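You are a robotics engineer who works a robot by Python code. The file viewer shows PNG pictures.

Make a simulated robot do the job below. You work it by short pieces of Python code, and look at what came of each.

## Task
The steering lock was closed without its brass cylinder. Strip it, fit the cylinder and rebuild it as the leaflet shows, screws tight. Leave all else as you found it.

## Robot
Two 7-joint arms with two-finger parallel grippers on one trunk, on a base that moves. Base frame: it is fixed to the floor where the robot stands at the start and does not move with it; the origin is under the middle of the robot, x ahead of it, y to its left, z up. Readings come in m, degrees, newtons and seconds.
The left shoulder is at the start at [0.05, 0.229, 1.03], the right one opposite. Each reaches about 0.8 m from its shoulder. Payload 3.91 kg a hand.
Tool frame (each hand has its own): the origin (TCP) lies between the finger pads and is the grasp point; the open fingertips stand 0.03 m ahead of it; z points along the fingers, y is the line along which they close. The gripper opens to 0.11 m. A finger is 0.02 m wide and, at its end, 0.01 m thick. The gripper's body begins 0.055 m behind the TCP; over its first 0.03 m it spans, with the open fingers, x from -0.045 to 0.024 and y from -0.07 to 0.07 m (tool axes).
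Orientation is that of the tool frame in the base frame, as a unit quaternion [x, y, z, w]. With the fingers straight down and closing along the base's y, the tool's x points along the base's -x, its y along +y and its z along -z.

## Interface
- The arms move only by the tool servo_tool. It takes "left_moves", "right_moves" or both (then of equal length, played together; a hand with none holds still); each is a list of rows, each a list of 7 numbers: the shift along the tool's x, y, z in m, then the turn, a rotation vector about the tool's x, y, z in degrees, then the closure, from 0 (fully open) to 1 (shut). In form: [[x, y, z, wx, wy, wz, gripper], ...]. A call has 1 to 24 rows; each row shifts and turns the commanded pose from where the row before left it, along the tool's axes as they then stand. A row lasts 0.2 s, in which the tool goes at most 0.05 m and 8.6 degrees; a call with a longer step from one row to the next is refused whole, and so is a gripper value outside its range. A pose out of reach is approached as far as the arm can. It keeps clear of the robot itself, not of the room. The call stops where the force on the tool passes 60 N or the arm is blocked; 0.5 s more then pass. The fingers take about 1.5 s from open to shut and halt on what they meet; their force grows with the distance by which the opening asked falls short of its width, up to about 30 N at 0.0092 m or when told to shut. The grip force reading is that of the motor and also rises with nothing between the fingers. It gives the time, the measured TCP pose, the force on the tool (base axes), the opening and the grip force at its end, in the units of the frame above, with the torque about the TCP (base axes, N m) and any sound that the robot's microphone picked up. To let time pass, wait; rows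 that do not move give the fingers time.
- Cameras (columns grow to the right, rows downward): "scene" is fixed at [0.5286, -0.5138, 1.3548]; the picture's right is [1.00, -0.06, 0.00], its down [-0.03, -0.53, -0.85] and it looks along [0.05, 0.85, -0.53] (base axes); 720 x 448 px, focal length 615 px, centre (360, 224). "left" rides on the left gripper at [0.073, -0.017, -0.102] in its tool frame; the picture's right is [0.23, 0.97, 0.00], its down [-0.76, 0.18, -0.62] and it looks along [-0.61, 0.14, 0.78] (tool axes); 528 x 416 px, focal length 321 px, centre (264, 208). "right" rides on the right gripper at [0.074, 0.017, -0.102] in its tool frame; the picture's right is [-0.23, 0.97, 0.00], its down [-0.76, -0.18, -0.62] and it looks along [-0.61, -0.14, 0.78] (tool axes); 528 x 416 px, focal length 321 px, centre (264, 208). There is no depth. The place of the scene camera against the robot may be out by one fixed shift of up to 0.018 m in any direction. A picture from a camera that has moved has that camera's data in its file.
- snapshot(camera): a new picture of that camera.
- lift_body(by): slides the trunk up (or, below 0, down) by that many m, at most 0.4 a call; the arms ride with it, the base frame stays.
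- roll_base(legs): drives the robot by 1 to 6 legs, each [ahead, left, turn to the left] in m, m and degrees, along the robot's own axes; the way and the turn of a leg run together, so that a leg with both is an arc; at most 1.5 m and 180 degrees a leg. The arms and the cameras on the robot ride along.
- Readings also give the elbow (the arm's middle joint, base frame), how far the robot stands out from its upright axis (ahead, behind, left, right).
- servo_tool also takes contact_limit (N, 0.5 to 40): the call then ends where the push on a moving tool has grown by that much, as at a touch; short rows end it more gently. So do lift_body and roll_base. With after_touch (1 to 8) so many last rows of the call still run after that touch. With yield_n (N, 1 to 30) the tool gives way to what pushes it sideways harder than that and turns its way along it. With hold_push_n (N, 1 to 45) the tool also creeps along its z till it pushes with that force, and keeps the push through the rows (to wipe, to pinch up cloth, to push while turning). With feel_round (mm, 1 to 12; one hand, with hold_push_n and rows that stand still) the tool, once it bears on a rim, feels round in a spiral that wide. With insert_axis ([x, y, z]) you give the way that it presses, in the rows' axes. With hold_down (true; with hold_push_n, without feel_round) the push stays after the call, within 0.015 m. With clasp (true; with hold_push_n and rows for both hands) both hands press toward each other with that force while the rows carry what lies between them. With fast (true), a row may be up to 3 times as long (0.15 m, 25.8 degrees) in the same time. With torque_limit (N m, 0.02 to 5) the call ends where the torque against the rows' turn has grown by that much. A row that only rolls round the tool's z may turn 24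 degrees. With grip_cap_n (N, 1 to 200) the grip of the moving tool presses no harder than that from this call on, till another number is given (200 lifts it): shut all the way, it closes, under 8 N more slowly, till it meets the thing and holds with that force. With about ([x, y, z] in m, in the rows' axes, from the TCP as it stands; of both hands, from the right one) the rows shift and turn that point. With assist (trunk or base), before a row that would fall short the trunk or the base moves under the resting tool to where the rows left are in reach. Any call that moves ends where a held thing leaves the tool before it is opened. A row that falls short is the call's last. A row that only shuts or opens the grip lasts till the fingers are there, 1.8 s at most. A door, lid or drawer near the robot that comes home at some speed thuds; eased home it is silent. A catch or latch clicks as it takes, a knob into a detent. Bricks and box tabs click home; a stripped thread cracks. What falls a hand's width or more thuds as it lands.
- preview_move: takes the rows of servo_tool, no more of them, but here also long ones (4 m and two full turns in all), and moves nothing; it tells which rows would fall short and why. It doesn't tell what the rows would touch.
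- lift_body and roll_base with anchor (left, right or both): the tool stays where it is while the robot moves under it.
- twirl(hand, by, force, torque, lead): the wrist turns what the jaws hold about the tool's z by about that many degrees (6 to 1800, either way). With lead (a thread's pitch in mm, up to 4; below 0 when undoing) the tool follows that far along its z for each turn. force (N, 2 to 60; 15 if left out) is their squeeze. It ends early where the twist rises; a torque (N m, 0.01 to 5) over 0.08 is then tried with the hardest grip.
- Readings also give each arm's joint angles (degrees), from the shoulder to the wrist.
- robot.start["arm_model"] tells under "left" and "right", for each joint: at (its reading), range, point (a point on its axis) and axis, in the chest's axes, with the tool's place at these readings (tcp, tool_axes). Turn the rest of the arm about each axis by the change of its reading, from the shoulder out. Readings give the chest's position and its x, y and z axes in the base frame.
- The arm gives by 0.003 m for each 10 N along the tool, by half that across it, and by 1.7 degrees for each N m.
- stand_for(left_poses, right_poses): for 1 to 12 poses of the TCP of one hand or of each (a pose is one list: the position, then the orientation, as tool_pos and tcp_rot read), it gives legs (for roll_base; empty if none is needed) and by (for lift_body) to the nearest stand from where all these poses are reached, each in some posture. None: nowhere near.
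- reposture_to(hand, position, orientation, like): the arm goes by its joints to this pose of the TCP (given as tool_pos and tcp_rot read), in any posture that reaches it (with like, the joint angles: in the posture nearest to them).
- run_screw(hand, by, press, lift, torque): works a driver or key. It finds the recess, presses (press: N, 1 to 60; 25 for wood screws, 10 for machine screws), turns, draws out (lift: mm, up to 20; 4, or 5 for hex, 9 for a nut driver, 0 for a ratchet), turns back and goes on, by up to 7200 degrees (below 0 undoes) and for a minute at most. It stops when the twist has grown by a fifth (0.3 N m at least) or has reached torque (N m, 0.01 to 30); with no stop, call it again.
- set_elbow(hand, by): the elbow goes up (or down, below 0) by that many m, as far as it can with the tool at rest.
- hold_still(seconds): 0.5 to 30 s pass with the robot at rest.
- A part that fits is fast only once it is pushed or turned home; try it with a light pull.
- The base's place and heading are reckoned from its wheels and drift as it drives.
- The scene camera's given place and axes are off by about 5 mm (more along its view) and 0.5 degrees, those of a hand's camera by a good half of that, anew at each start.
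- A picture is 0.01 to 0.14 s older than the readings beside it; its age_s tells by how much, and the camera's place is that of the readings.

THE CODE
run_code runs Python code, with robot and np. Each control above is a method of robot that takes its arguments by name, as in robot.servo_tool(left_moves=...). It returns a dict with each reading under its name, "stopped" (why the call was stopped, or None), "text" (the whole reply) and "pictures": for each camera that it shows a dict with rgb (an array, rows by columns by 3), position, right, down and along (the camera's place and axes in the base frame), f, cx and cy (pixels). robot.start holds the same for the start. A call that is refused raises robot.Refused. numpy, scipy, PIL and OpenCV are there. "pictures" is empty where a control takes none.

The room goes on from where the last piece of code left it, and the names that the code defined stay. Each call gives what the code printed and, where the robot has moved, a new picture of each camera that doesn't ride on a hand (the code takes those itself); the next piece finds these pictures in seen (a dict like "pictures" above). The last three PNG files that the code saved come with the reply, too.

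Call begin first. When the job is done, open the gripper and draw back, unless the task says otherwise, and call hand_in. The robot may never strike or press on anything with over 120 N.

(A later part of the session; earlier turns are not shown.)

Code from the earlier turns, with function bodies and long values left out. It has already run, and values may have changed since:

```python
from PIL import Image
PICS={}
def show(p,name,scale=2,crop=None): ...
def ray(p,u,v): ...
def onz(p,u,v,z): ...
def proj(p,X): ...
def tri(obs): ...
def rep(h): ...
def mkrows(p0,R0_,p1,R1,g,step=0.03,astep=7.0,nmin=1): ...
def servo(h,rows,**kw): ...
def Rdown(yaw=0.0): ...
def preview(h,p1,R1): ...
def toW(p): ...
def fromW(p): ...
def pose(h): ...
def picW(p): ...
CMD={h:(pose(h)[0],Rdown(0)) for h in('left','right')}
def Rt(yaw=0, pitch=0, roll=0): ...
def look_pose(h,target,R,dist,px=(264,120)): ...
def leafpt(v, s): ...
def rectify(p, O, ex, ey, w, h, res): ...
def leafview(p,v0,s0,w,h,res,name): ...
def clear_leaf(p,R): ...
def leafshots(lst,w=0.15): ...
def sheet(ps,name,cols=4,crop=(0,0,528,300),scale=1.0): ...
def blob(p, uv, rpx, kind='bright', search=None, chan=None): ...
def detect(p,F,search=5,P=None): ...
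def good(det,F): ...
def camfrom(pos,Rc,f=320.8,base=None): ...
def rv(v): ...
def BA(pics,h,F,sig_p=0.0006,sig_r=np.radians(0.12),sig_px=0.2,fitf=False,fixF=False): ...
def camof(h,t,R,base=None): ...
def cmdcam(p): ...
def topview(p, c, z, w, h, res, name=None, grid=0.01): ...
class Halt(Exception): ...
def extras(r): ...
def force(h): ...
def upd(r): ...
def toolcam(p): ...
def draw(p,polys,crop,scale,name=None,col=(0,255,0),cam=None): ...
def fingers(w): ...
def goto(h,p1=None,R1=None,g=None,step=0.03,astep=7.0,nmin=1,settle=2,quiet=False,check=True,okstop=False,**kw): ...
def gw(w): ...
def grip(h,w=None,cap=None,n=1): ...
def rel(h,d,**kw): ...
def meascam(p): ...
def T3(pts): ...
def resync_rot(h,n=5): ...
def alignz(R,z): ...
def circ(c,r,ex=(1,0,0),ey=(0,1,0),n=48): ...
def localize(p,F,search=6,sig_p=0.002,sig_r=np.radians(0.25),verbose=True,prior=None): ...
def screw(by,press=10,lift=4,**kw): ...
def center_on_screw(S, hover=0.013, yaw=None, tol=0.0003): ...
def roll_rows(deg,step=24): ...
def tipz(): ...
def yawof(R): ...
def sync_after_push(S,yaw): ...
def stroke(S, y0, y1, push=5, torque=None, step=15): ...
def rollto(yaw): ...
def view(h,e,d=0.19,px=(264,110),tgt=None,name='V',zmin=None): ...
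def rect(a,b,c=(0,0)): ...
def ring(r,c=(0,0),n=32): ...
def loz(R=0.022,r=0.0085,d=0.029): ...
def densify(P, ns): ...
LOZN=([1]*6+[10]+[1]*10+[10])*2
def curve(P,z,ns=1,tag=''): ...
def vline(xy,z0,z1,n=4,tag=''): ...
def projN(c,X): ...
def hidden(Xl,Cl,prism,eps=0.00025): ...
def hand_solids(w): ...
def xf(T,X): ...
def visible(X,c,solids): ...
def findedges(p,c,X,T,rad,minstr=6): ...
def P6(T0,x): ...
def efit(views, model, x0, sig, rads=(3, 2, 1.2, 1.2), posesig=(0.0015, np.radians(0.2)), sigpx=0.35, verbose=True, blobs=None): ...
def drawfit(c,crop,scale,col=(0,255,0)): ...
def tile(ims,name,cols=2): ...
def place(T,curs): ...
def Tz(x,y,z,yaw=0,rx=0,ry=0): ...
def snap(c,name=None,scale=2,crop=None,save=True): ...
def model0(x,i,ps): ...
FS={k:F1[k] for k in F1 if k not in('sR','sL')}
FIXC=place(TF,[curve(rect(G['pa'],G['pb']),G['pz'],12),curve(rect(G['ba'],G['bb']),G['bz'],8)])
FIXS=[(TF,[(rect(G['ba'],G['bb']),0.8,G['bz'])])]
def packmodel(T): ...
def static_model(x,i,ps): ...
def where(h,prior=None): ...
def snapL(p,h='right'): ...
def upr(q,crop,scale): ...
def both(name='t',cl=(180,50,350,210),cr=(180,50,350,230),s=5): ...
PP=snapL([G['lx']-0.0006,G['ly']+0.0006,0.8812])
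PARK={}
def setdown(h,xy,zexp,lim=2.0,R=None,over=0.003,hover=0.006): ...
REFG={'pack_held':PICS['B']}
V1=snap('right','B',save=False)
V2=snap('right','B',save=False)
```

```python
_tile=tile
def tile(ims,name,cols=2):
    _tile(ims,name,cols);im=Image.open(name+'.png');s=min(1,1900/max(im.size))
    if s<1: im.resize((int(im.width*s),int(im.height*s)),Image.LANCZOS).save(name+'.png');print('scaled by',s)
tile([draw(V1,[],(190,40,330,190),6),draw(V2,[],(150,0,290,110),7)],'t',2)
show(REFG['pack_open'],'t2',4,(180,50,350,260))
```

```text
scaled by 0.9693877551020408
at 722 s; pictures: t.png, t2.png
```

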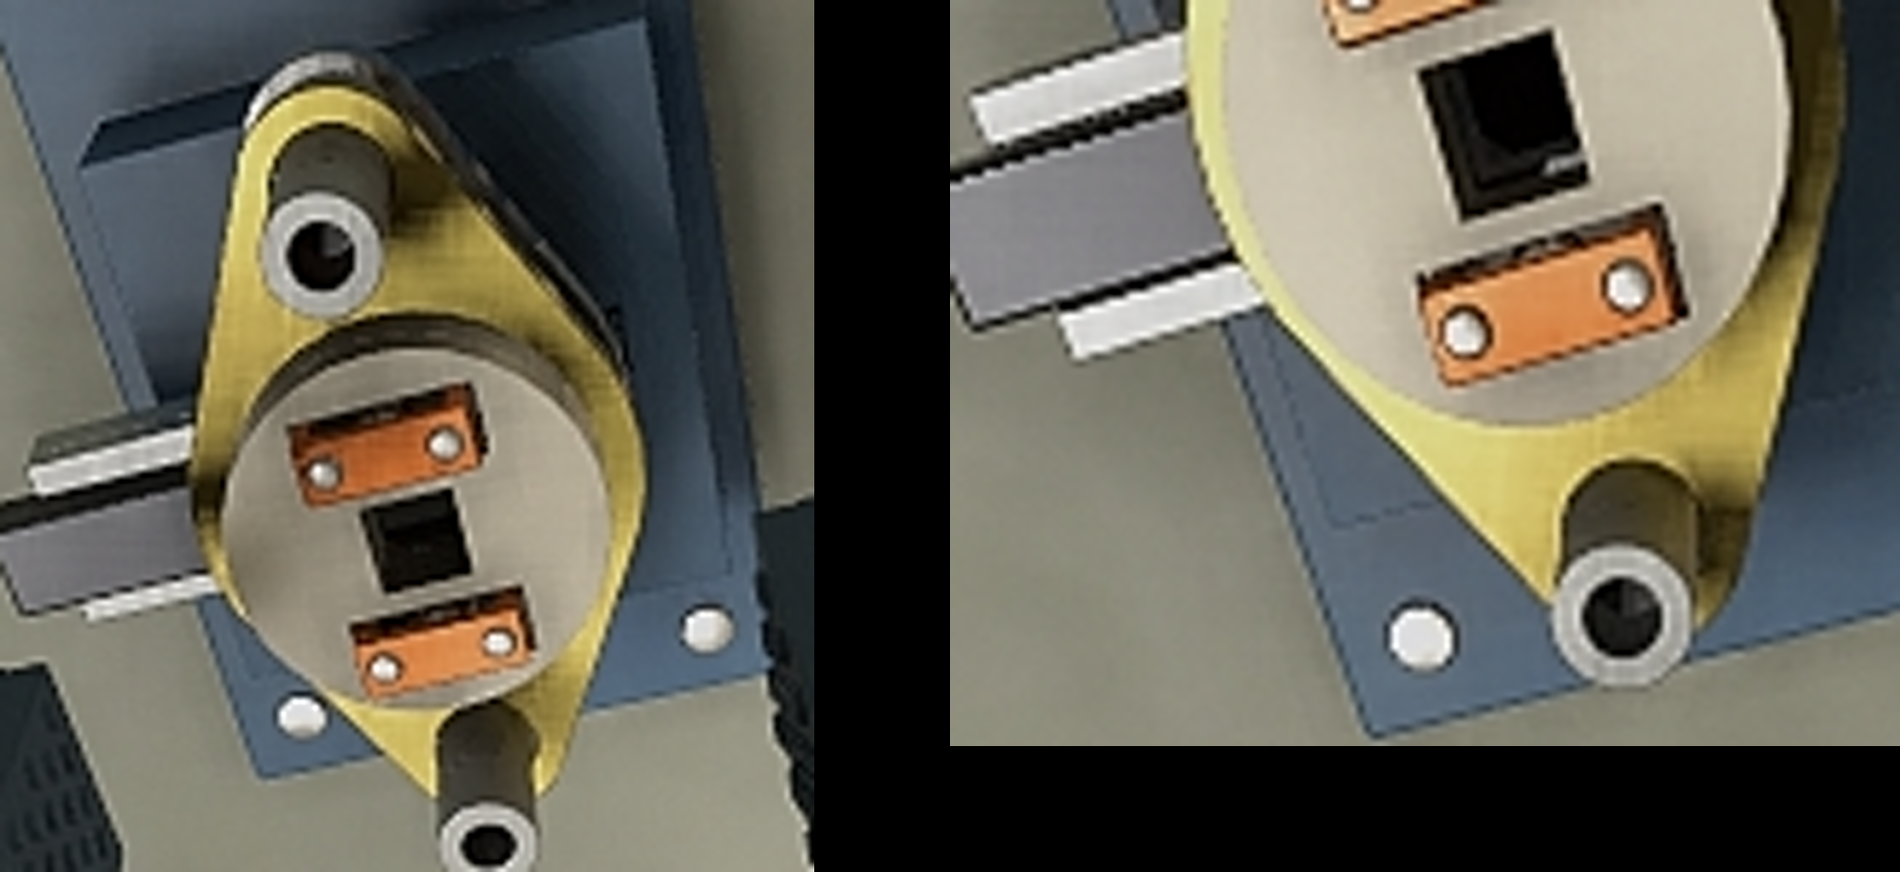

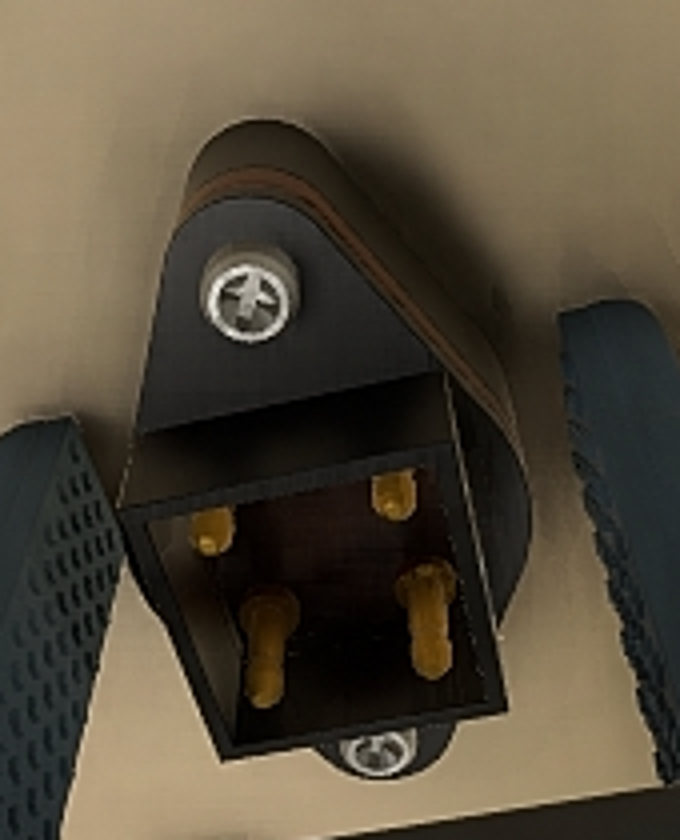

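```python
goto('right',snapL([0.4125,0.0456,0.915]),Rt(-45),quiet=True,settle=4)
V3=snap('right','B',save=False)
goto('right',snapL([0.4125,0.0456,0.915]),Rt(-150),quiet=True,settle=4)
V4=snap('right','B',save=False)
def pre(v):
    v['pose']=localize(v,FS,verbose=False)['pose'];return v
class PM:
    # named parameters: name=(value,sigma)
    def __init__(s,**kw): s.n=list(kw);s.x=[kw[k][0] for k in kw];s.s=[kw[k][1] for k in kw]
def fitn(views,fn,pars,rads=(3,2,1.2,1.2),verbose=True,blobs=FS,**kw):
    P=PM(**pars)
    x,sd,cams=efit(views,lambda x,i,ps:fn(dict(zip(P.n,x)),i,ps),P.x,P.s,rads=rads,blobs=blobs,verbose=verbose,**kw)
    g=dict(zip(P.n,x))
    if verbose: print('; '.join(('%s %.2f(%.2f)deg'%(k,np.degrees(a),np.degrees(b)) if ('yaw' in k or k.endswith(('rx','ry'))) else '%s %.2f(%.2f)'%(k,a*1e3,b*1e3)) for k,a,b in zip(P.n,x,sd)))
    return g,cams
D=dict(R=0.0219,r=0.0084,d=0.029,rp=0.005,rh=0.0026,zp=0.019,rr=0.018,hr=0.0105,sq=0.009,ty=0.003)
def posts(T,g):
    g={**D,**g};c=[];s=[]
    for sg_ in(-1,1):
        c+=[curve(ring(g['rp'],(0,sg_*g['d']),20),g['zp']),curve(ring(g['rh'],(0,sg_*g['d']),14),g['zp'])];s.append((ring(g['rp'],(0,sg_*g['d']),12),-0.003,g['zp']))
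    s+=[(loz(),-0.016,-0.0115),(rect(0.036,0.018,(-0.022,0)),-0.016,-0.0035)]
    return place(T,c),[(T,s)]
def plate(T,g,hole=False):
    g={**D,**g};L=loz(g['R'],g['r'],g['d']);c=[curve(L,0,LOZN)]
    if hole: c+=[curve(ring(g['rc'],n=24),0)]
    return place(T,c),[(T,[(L,-g['ty'],0)])]
def rotor(T,g,bottom=True):
    g={**D,**g};c=[curve(ring(g['rr'],n=48),g['hr']),curve(rect(g['sq'],g['sq']),g['hr'],6)]+([curve(ring(g['rr'],n=48),0)] if bottom else [])
    return place(T,c),[(T,[(ring(g['rr'],n=24),0,g['hr'])]+[(rect(0.017,0.006,(0,s*0.0105)),g['hr'],g['hr']+0.004) for s in(-1,1)])]
def join(*ms): return sum([m[0] for m in ms],[]),sum([m[1] for m in ms],[])
FIX=(FIXC,FIXS)
def TH(g): return Tz(g['hx'],g['hy'],g['hz'],g['hyaw'],g.get('hrx',0),g.get('hry',0))
def m1(g,i,ps):
    T=TH(g);Tr=(np.array([g['ox'],g['oy'],g['hz']]),T[1]@rv([0,0,g['oyaw']-g['hyaw']]))
    return join(FIX,posts(T,g),plate(T,g),rotor(Tr,g))
pars=dict(hx=(0.4126,.001),hy=(0.0456,.001),hz=(0.8487,.0005),hyaw=(0.02,.02),hrx=(0,.01),hry=(0,.01),ox=(0.4126,.001),oy=(0.0456,.001),oyaw=(0.02,.05),
 R=(D['R'],.0005),r=(D['r'],.0005),d=(0.029,.0003),rp=(.005,.0005),rh=(.0026,.0005),zp=(.019,.001),rr=(.018,.001),hr=(.0105,.001),sq=(.009,.001))
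g1,cams=fitn([pre(v) for v in(V1,V2,V3,V4)],m1,pars)
tile([drawfit(c,cr_,4.5) for c,cr_ in zip(cams,[(170,30,350,200),(140,0,320,130),(170,30,350,200),(170,30,350,200)])],'t',2)
```

```text
view 0 right n 280 dpose [-0.11 -0.07  0.11] [ 0.06 -0.1  -0.04]
 view 1 right n 151 dpose [-0.33 -0.15 -0.26] [-0.01 -0.13  0.01]
 view 2 right n 267 dpose [ 0.09 -0.18 -0.67] [-0.05  0.07  0.01]
 view 3 right n 260 dpose [ 0.09 -0.05 -0.43] [-0.04  0.1  -0.05]
 med |r| px 0.11
hx 412.70(0.07); hy 45.60(0.07); hz 848.70(0.18); hyaw 0.77(0.04)deg; hrx -0.28(0.09)deg; hry -0.47(0.10)deg; ox 412.82(0.07); oy 45.39(0.07); oyaw 1.12(0.42)deg; R 21.79(0.04); r 8.23(0.03); d 28.89(0.05); rp 4.81(0.02); rh 2.71(0.02); zp 18.36(0.08); rr 17.86(0.03); hr 9.80(0.08); sq 8.69(0.04)
at 729 s; pictures: scene, t.png
```

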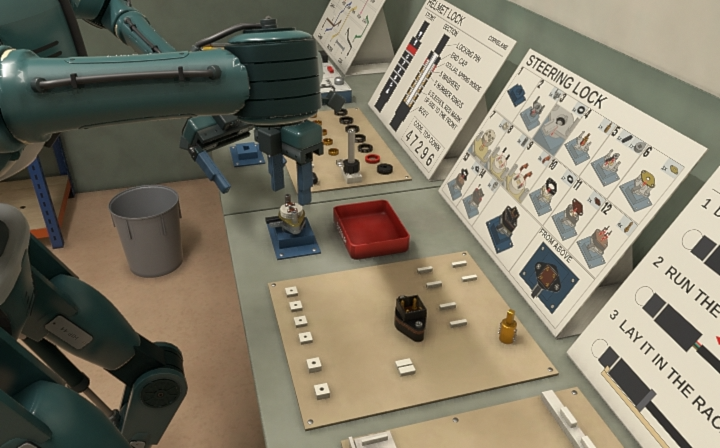

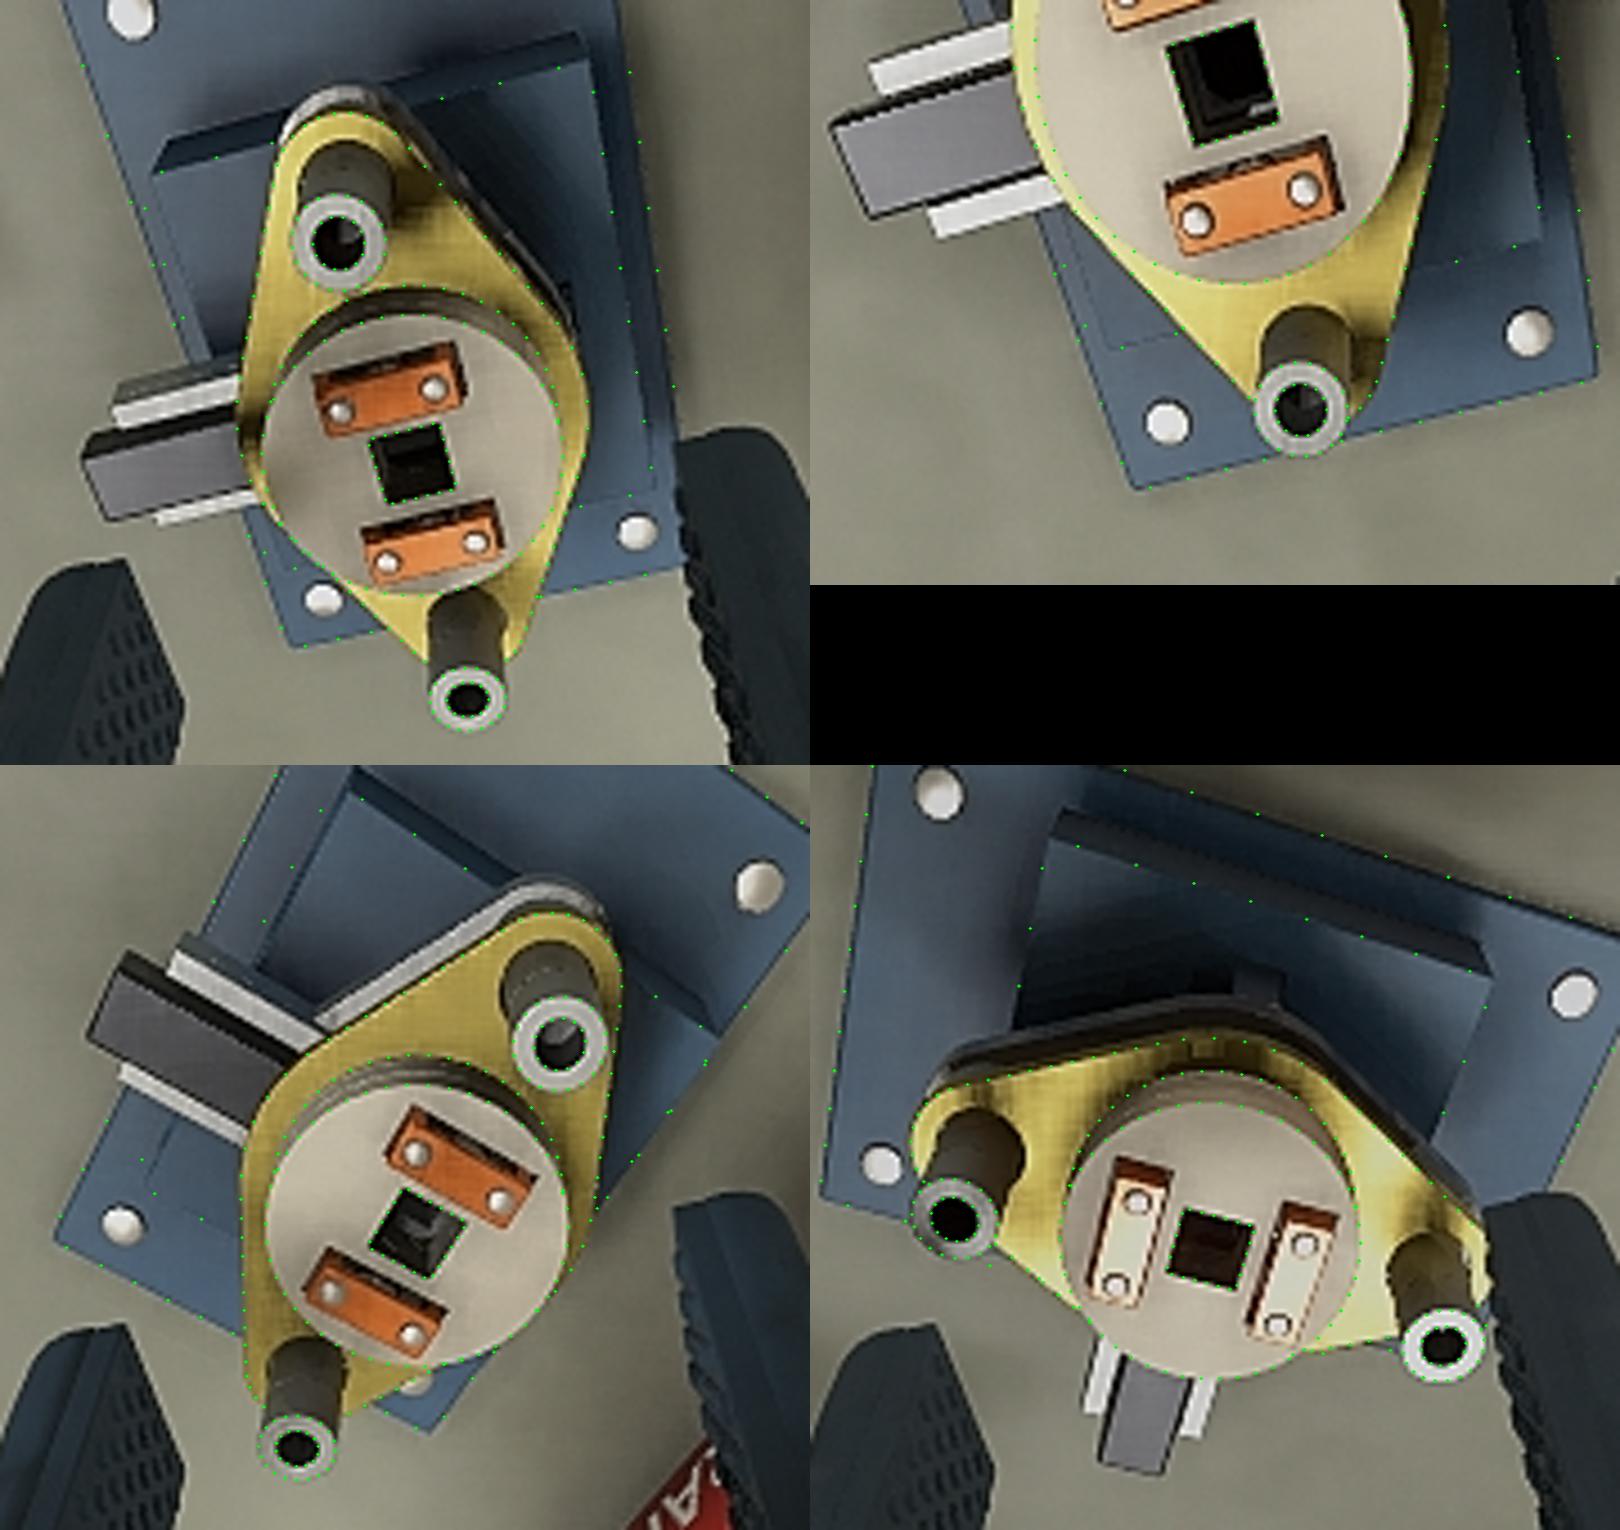

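```python
for k in('R','r','d','rp','rh','zp','rr','hr','sq'): D[k]=g1[k]
HS={k:g1[k] for k in('hx','hy','hz','hyaw','hrx','hry')}
def handpose(h,fn,pars={},verbose=False,name='B'):
    v=pre(snap(h,name,save=False));g,cs=fitn([v],fn,pars,rads=(2.5,1.5,1.2),verbose=verbose);return g,cs[0]
def tipof(ps): return ps[0]+ps[1][:,2]*0.03
def showpose(c):
    t,R=c['pose'];print('tip true',(tipof(c['pose'])*1e3).round(2),'tcp true-cmd',((t-c['cmd'][0])*1e3).round(2),'yaw %.2f'%yawof(R),'tilt rx %.2f ry %.2f'%(np.degrees(R[1,2]),np.degrees(-R[0,2])))
RR=Rt(-88.5)
PR=snapL([g1['ox']-0.0005,g1['oy']+0.0006,0.8810]);print(PR)
goto('right',PR+[0,0,0.03],RR,g=gw(0.048),quiet=True)
goto('right',PR+[0,0,0.01],RR,quiet=True,settle=4)
g,c=handpose('right',lambda g,i,ps:m1(g1,i,ps));showpose(c)
```

```text
[0.412  0.0463 0.8811]
tip true [412.84  44.81 861.34] tcp true-cmd [ 0.83 -1.42  0.19] yaw -88.73 tilt rx -0.14 ry 0.07
at 732 s; pictures: scene
```

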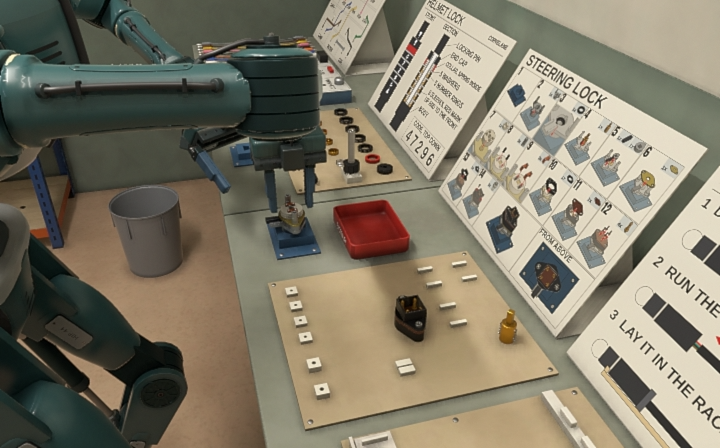

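```python
goto('right',PR,RR,step=0.002,contact_limit=3,settle=3,quiet=True)
grip('right',0.040)
grip('right',None,cap=6,n=5)
REFG['rotor_grip']=both('t0',cr=(190,60,340,210))[1]
rel('right',[0,0,0.006],step=0.001,quiet=True)
rel('right',[0,0,0.024],step=0.004,settle=3)
REFG['rotor_up']=both('t1',cl=(180,60,350,230),cr=(190,30,340,210))[1]
```

```text
right grip: open 0.0398 gf 0.2 F [-0.   0.1 -0.2] M [-0.03, 0.02, -0.02] pos [0.412  0.0464 0.8814] 
right grip: open 0.0357 gf 7.2 F [ 0.1 -0.2 -0.1] M [-0.02, -0.02, 0.01] pos [0.412  0.0464 0.8814] 
right at [0.4118 0.047  0.9103] err [-0.2  0.7 -0.9] deg [-0.07  0.09 -0.21] F [-0.3  0.3 -0.3] open 0.0357 gf 7.0 J [90.4, 5.9, -103.9, 89.7, -89.4, 76.2, -7.6]
at 742 s; pictures: scene, t0.png, t1.png
```

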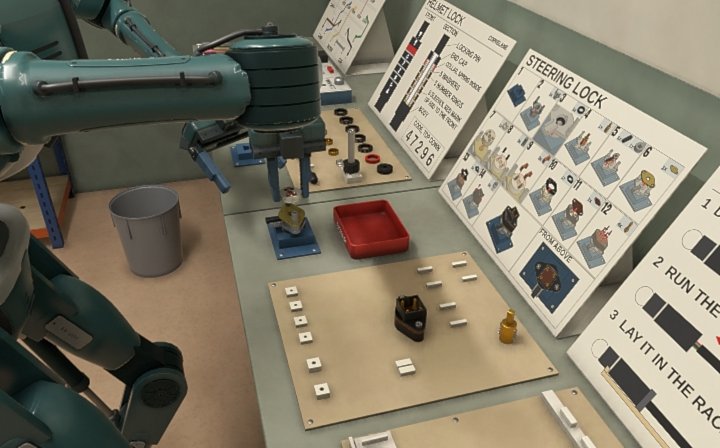

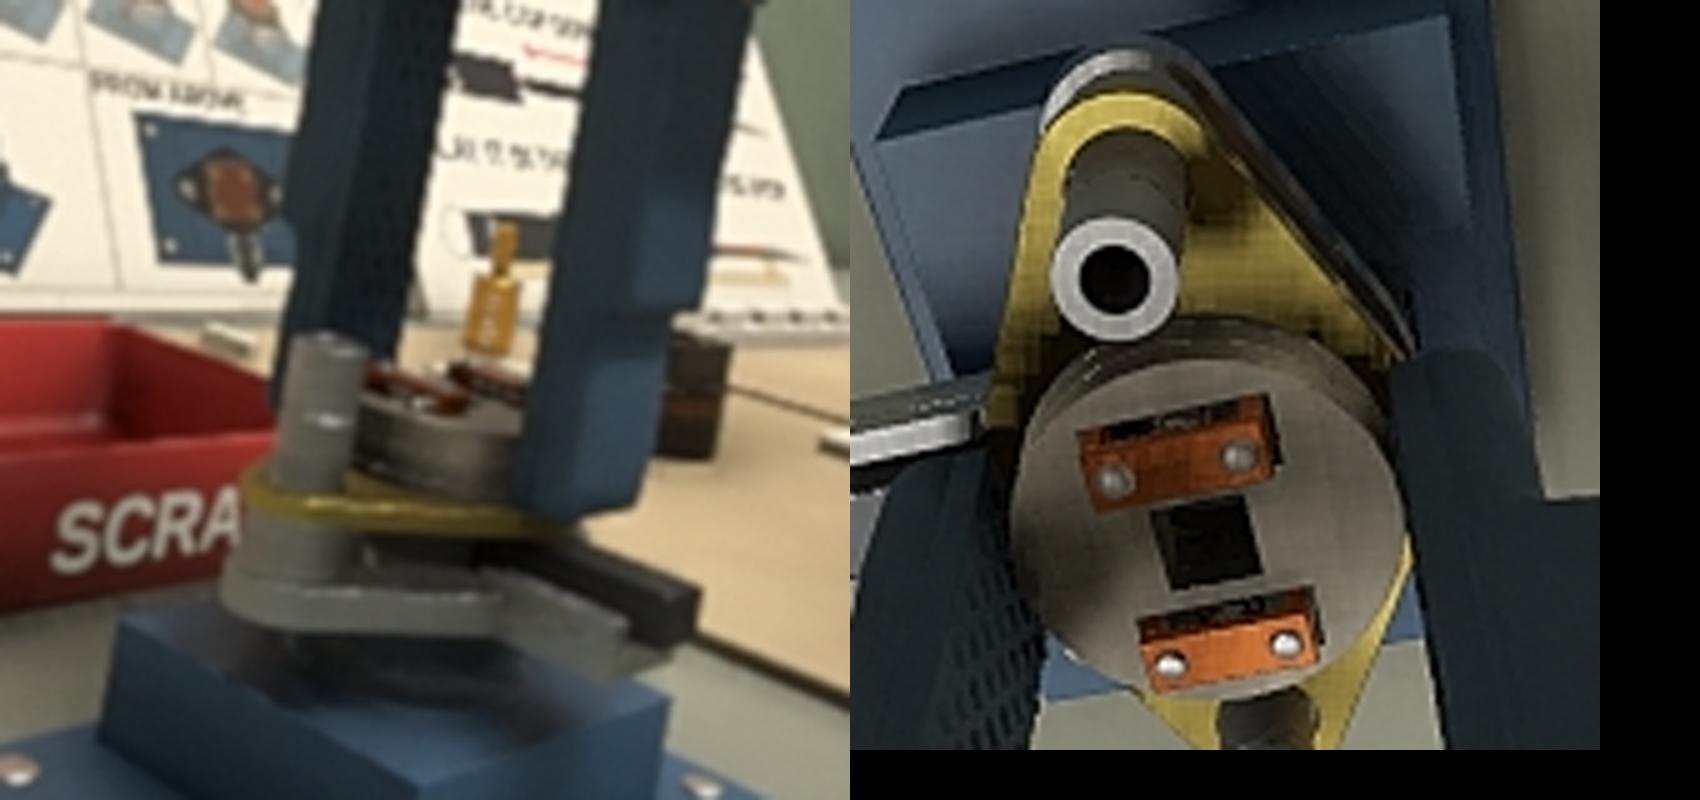

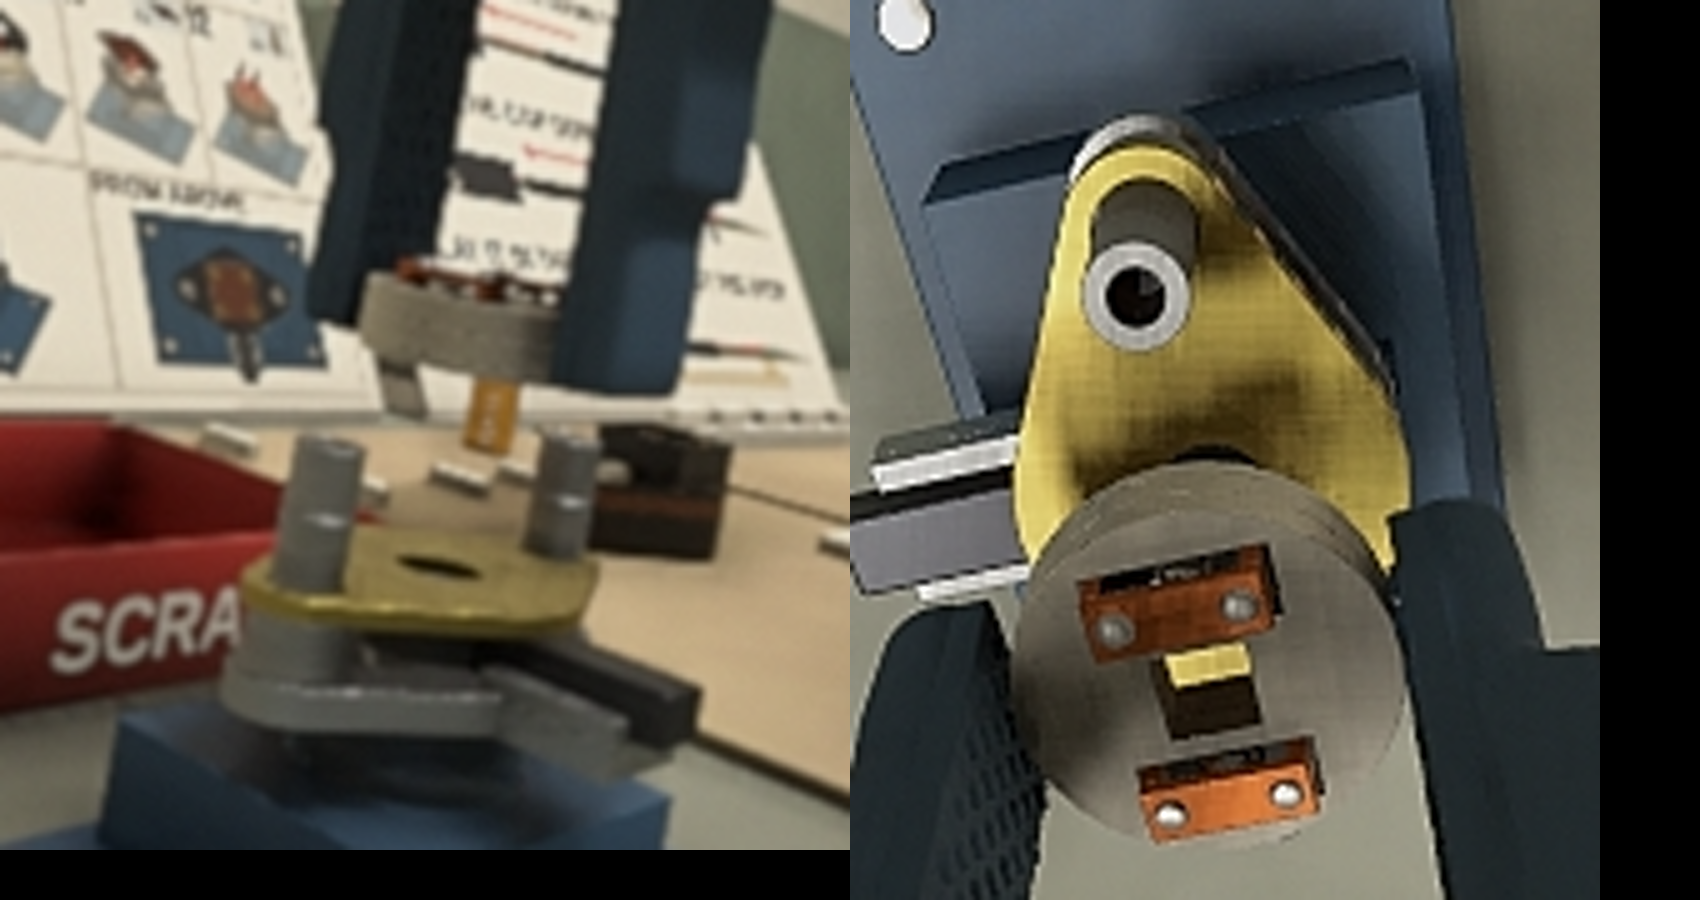

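```python
rel('right',[0,0,0.01],step=0.01,quiet=True)
PARK['rotor']=setdown('right',(0.47,-0.125),0.803+0.0326)
REFG['rotor_held']=snap('right','B',save=False)
grip('right',0.040);grip('right',0.048)
REFG['rotor_open']=snap('right','B',save=False)
rel('right',[0,0,0.03],step=0.008,quiet=True)
REFG['rotor_hover']=snap('right','B',save=False)
goto('right',[0.46,-0.10,0.92],quiet=True)
goto('right',PR+[0,0,0.03],RR,g=gw(0.054),quiet=True,settle=4)
D['rc']=0.006
def m2(g,i,ps):
    T=TH(g);return join(FIX,posts(T,g),plate((T[0]+[g['px'],g['py'],0],T[1]@rv([0,0,g['pyaw']])),g,hole=True))
hp=lambda s=1:dict(hx=(HS['hx'],.001*s),hy=(HS['hy'],.001*s),hz=(HS['hz'],.0002),hyaw=(HS['hyaw'],.02*s),hrx=(HS['hrx'],.004*s),hry=(HS['hry'],.004*s))
g,c=handpose('right',m2,dict(**hp(),px=(0,.0004),py=(0,.0004),pyaw=(0,.01),rc=(.006,.001)),verbose=True);showpose(c)
tile([drawfit(c,(170,30,350,200),5),draw(REFG['rotor_open'],[],(190,60,340,210),5)],'t')
```

```text
right at [ 0.4681 -0.1251  0.8351] err [-2.  -0.2  2.5] deg [-0.07  0.09 -0.21] F [-0.5 -0.1  0.6] open 0.0357 gf 6.9 J [84.9, 29.2, -110.3, 90.7, -95.1, 67.4, -28.0] ['stopped in row 7 (right hand): the force on the tool changed']
right grip: open 0.0394 gf 0.1 F [ 0.  -0.  -0.1] M [-0.05, -0.01, -0.01] pos [ 0.4681 -0.1252  0.8351] 
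right grip: open 0.0479 gf 0.1 F [-0.1 -0.   0. ] M [0.03, 0.01, -0.02] pos [ 0.4677 -0.1249  0.8351] 
 view 0 right n 207 dpose [ 0.14 -0.11 -0.02] [ 0.06  0.03 -0.05]
 med |r| px 0.1
hx 412.67(0.16); hy 45.58(0.15); hz 848.57(0.16); hyaw 0.75(0.08)deg; hrx -0.19(0.15)deg; hry -0.52(0.21)deg; px 0.02(0.09); py -0.03(0.08); pyaw -0.05(0.13)deg; rc 6.74(0.05)
tip true [412.88  44.79 880.91] tcp true-cmd [ 0.87 -1.48 -0.24] yaw -88.76 tilt rx -0.06 ry 0.07
at 756 s; pictures: scene, t.png
```

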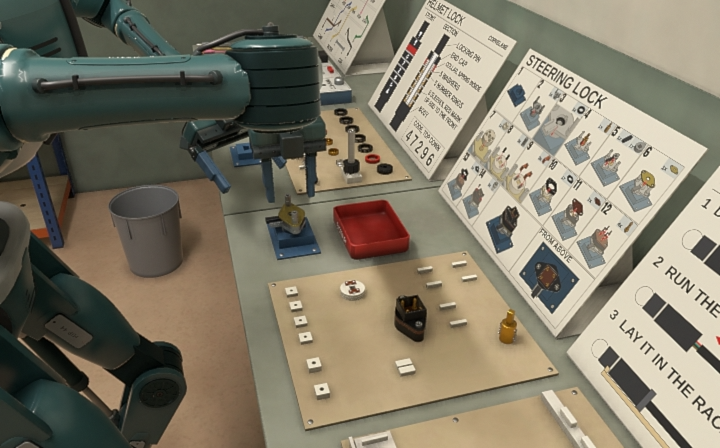

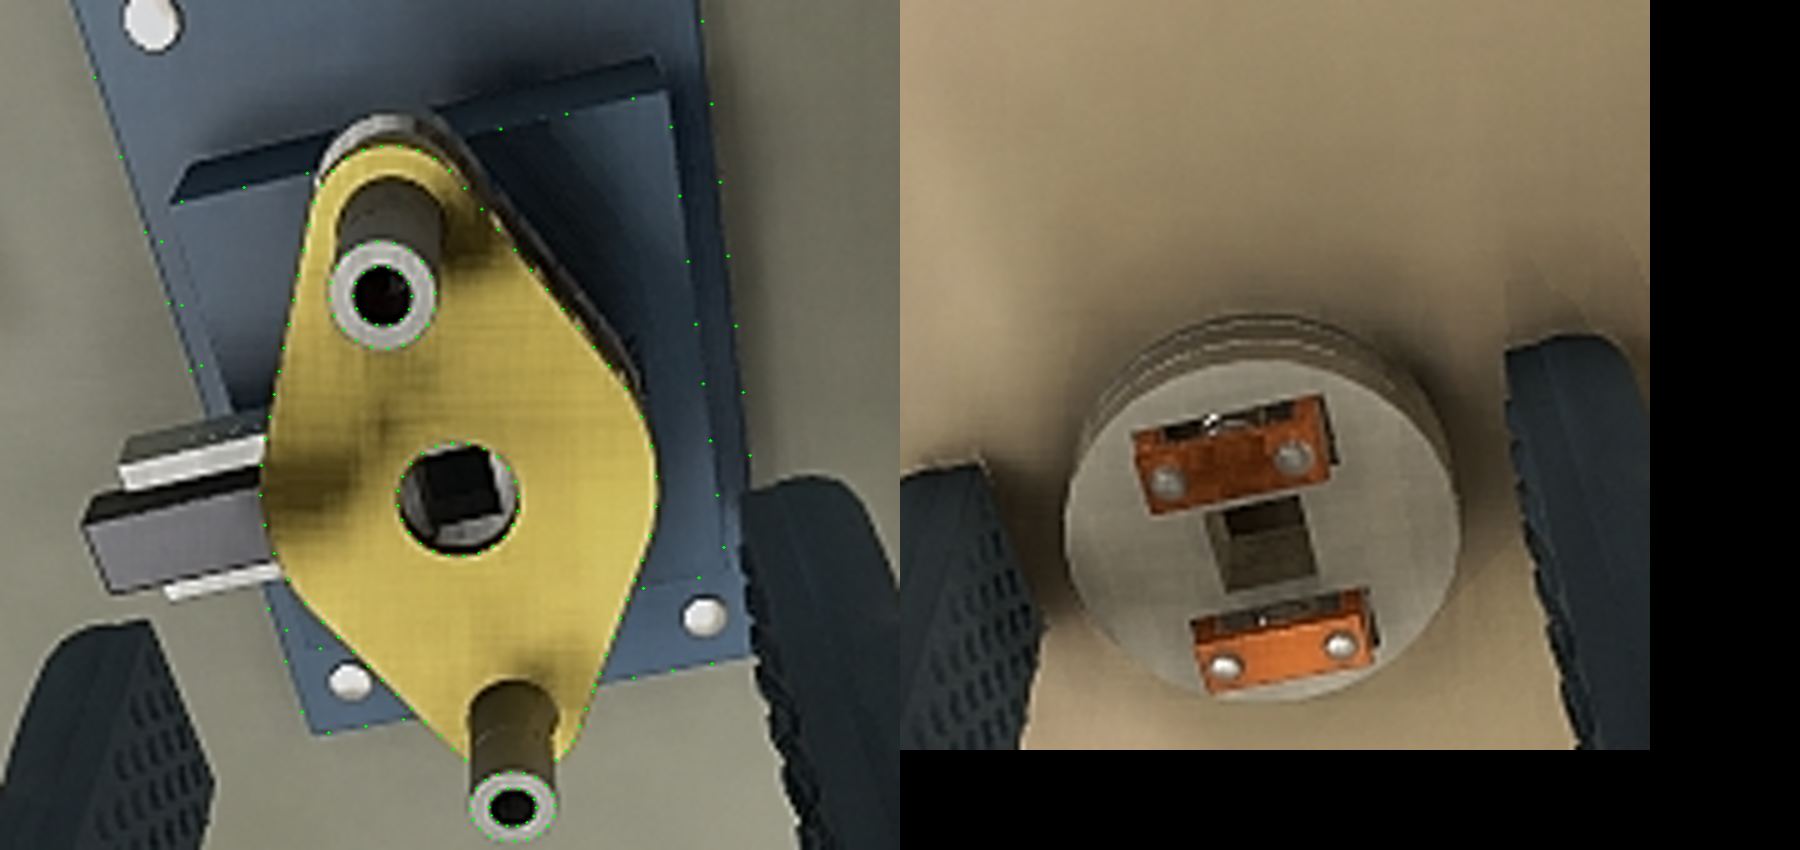

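```python
def seg(a,b,n):
    a=np.array(a,float);b=np.array(b,float);t=(np.arange(n)+.5)/n
    return (a+(b-a)*t[:,None],np.tile((b-a)/np.linalg.norm(b-a),(n,1)),'')
def m3(g,i,ps):
    T=TH(g1);c,s=m1(g1,i,ps)
    w=g['bw']/2;y=g['by'];z=g['bz'];x=g['bx']
    cb=[seg([x,y-w,z],[x,y+w,z],8),seg([x,y-w,z],[-0.024,y-w,z],10),seg([x,y+w,z],[-0.024,y+w,z],10)]
    return c+place(T,cb),[s_ for s_ in s]
D_=posts
def posts(T,g):
    g={**D,**g};c=[];s=[]
    for sg_ in(-1,1):
        c+=[curve(ring(g['rp'],(0,sg_*g['d']),20),g['zp']),curve(ring(g['rh'],(0,sg_*g['d']),14),g['zp'])];s.append((ring(g['rp'],(0,sg_*g['d']),12),-0.003,g['zp']))
    s+=[(loz(),-0.016,-0.0125),(rect(0.036,0.018,(-0.022,0)),-0.016,-0.008),(rect(0.03,0.01,(-0.027,0)),-0.016,-0.006)]
    return place(T,c),[(T,s)]
gb,cams=fitn([V1,V2,V3,V4],m3,dict(bw=(0.0105,.001),by=(0,.001),bz=(-0.0042,.002),bx=(-0.0435,.002)),rads=(3,2,1.5,1.2))
tile([drawfit(c,cr_,6) for c,cr_ in zip(cams,[(170,100,260,170),(135,0,225,70),(170,60,260,130),(200,140,290,210)])],'t',2)
```

```text
view 0 right n 309 dpose [-0.11 -0.08  0.12] [ 0.06 -0.1  -0.04]
 view 1 right n 180 dpose [-0.37 -0.14 -0.26] [-0.01 -0.15 -0.01]
 view 2 right n 296 dpose [ 0.09 -0.17 -0.62] [-0.05  0.08  0.02]
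 view 3 right n 288 dpose [ 0.06 -0.06 -0.47] [-0.04  0.08 -0.06]
 med |r| px 0.12
bw 9.33(0.05); by 0.01(0.04); bz -3.51(0.14); bx -43.18(0.06)
at 756 s; pictures: t.png
```

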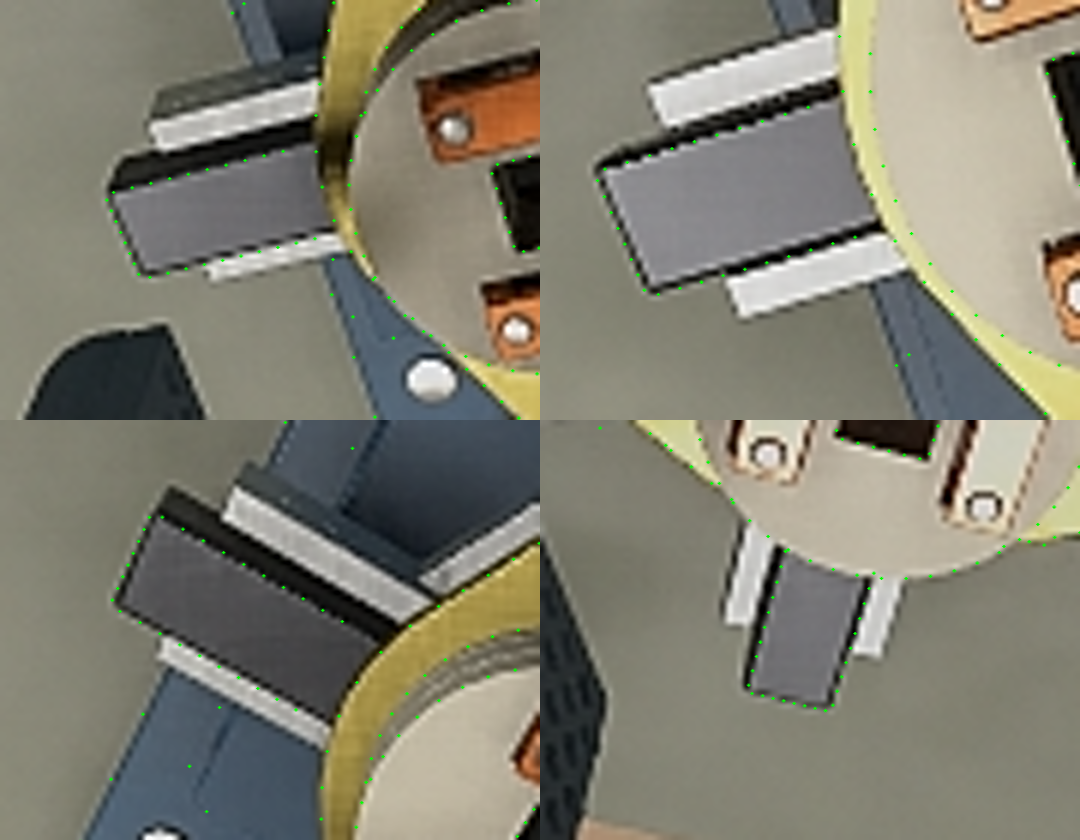

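```python
D['rc']=0.00674
PY=PR-[0,0,0.005]
goto('right',PY+[0,0,0.006],RR,g=gw(0.051),step=0.006,quiet=True)
goto('right',PY,RR,step=0.001,contact_limit=1.5,settle=3,quiet=True)
g,c=handpose('right',lambda g,i,ps:join(FIX,posts(TH(HS),{}),plate(TH(HS),{},hole=True)));showpose(c)
grip('right',None,cap=8,n=4)
REFG['plate_grip']=both('t0',cr=(170,60,340,220))[1]
rel('right',[0,0,0.006],step=0.001,contact_limit=2,settle=3)
REFG['plate_up6']=both('t1',cr=(170,60,340,220))[1]
```

```text
tip true [411.91  44.25 847.03] tcp true-cmd [-0.02 -1.98  0.88] yaw -88.72 tilt rx -0.14 ry 0.20
right grip: open 0.0435 gf 5.3 F [ 0.2 -0.   2.5] M [0.0, 0.04, 0.01] pos [0.4109 0.0458 0.8765] 
right at [0.4125 0.0464 0.8826] err [0.5 0.1 0.5] deg [ 0.02  0.16 -0.3 ] F [-0.2 -0.  -0.3] open 0.0435 gf 5.6 J [87.6, 5.6, -105.1, 88.5, -91.9, 74.6, -7.8]
at 764 s; pictures: scene, t0.png, t1.png
```

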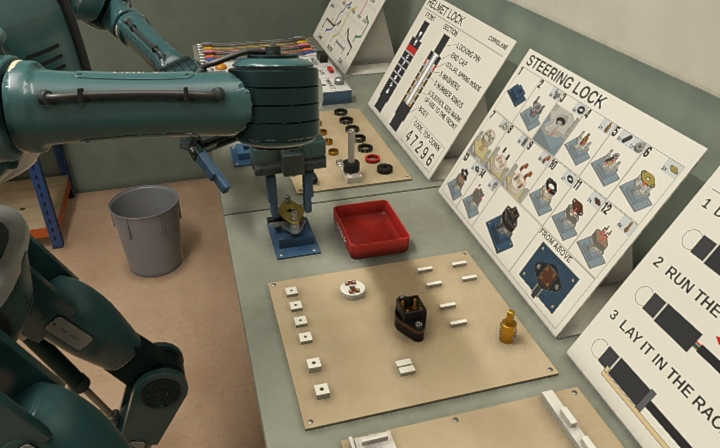

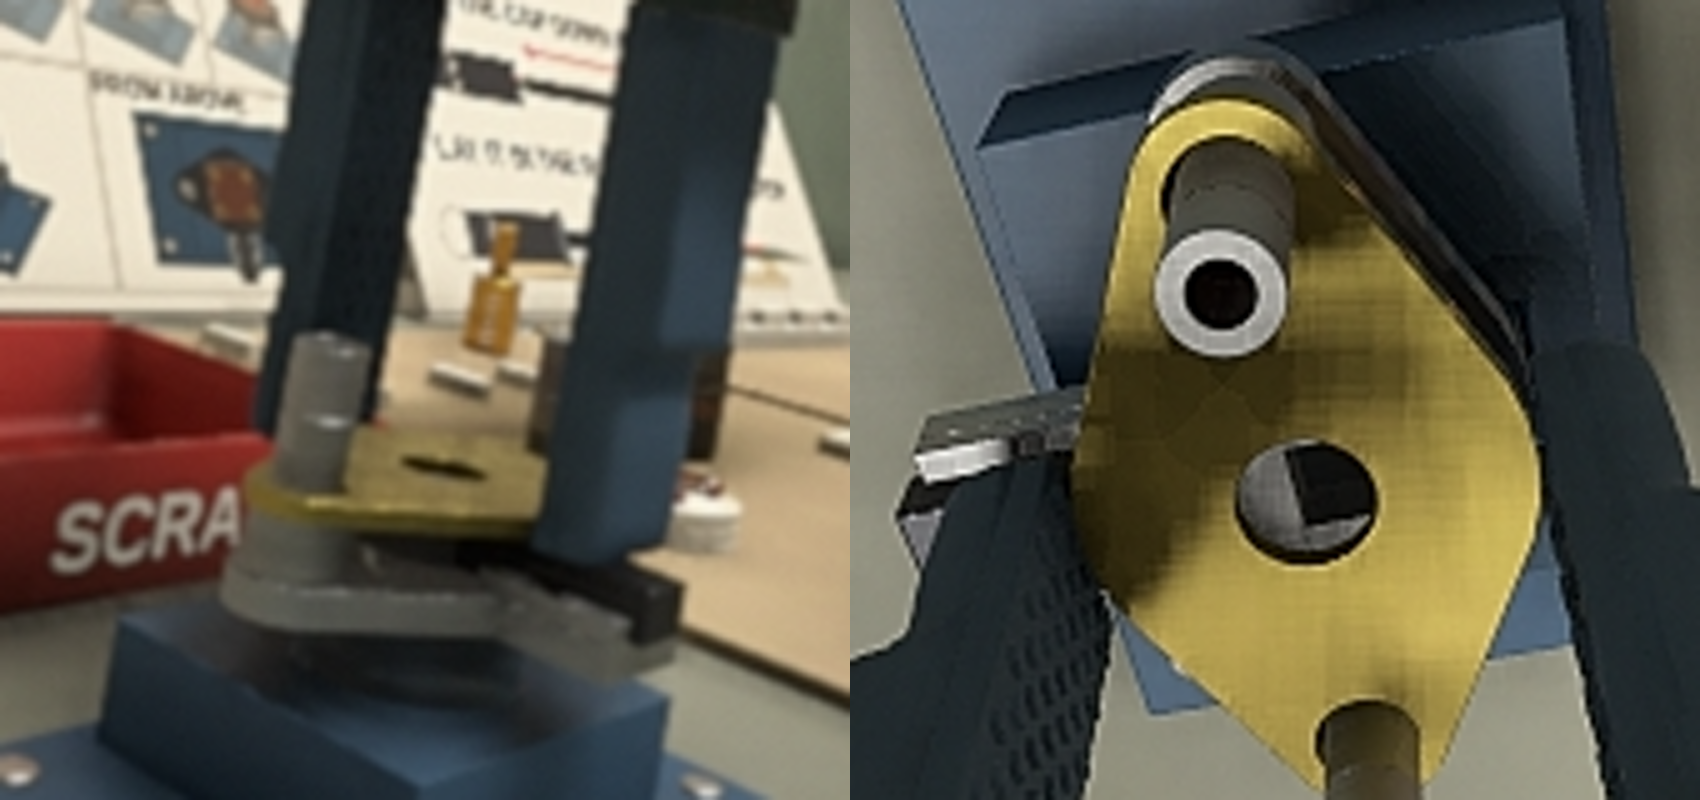

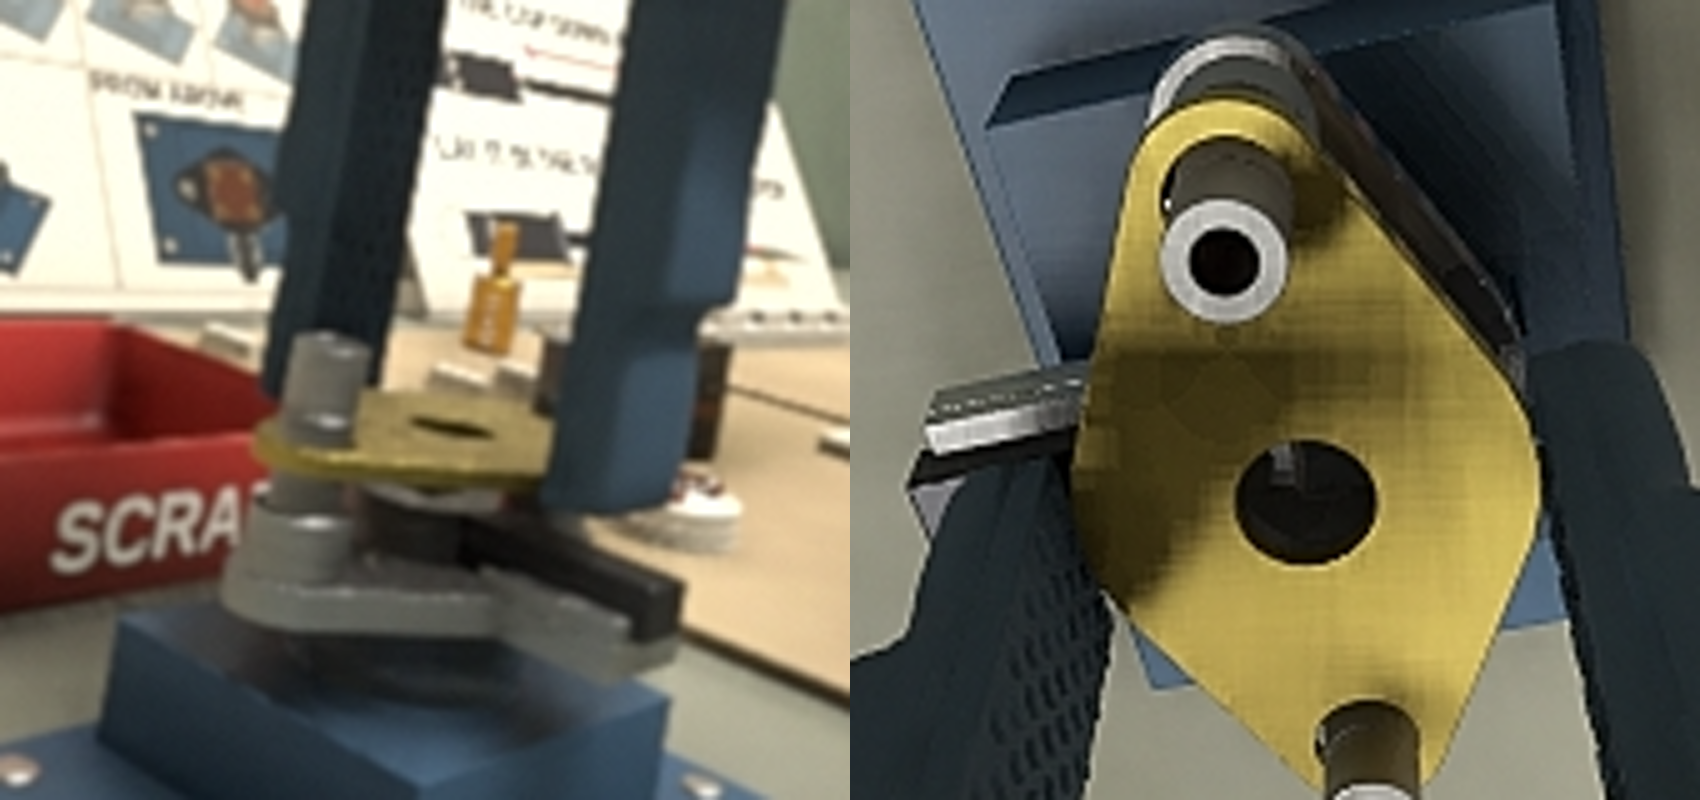

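```python
rel('right',[0,0,0.018],step=0.002,contact_limit=2,settle=3)
REFG['plate_up24']=both('t0',cl=(180,60,350,230),cr=(170,30,340,220))[1]
rel('right',[0,0,0.015],step=0.008,quiet=True)
PARK['plate']=setdown('right',(0.452,-0.215),0.8338)
REFG['plate_held']=snap('right','B',save=False)
grip('right',0.048);grip('right',0.052)
REFG['plate_open']=snap('right','B',save=False)
rel('right',[0,0,0.03],step=0.008,quiet=True)
REFG['plate_hover']=snap('right','B',save=False)
show(REFG['plate_hover'],'t1')
```

```text
right at [0.4116 0.0463 0.9008] err [-0.5 -0.   0.7] deg [ 0.02  0.16 -0.3 ] F [-0.2  0.1 -0.7] open 0.0435 gf 5.5 J [89.3, 6.0, -103.7, 89.5, -90.4, 76.2, -7.6] 
right at [ 0.45   -0.2157  0.8344] err [-1.7 -0.7  3.6] deg [ 0.02  0.16 -0.3 ] F [-0.2 -0.5  0.8] open 0.0435 gf 5.2 J [83.8, 45.3, -108.5, 99.1, -98.3, 68.3, -35.1] ['stopped in row 8 (right hand): the force on the tool changed']
right grip: open 0.0485 gf 0.1 F [-0.4 -0.   0.1] M [-0.03, -0.03, 0.01] pos [ 0.4501 -0.2158  0.8344] 
right grip: open 0.0524 gf 0.0 F [ 0.  -0.3  0.4] M [-0.04, 0.0, -0.01] pos [ 0.4501 -0.2158  0.8344]
at 780 s; pictures: scene, t0.png, t1.png
```

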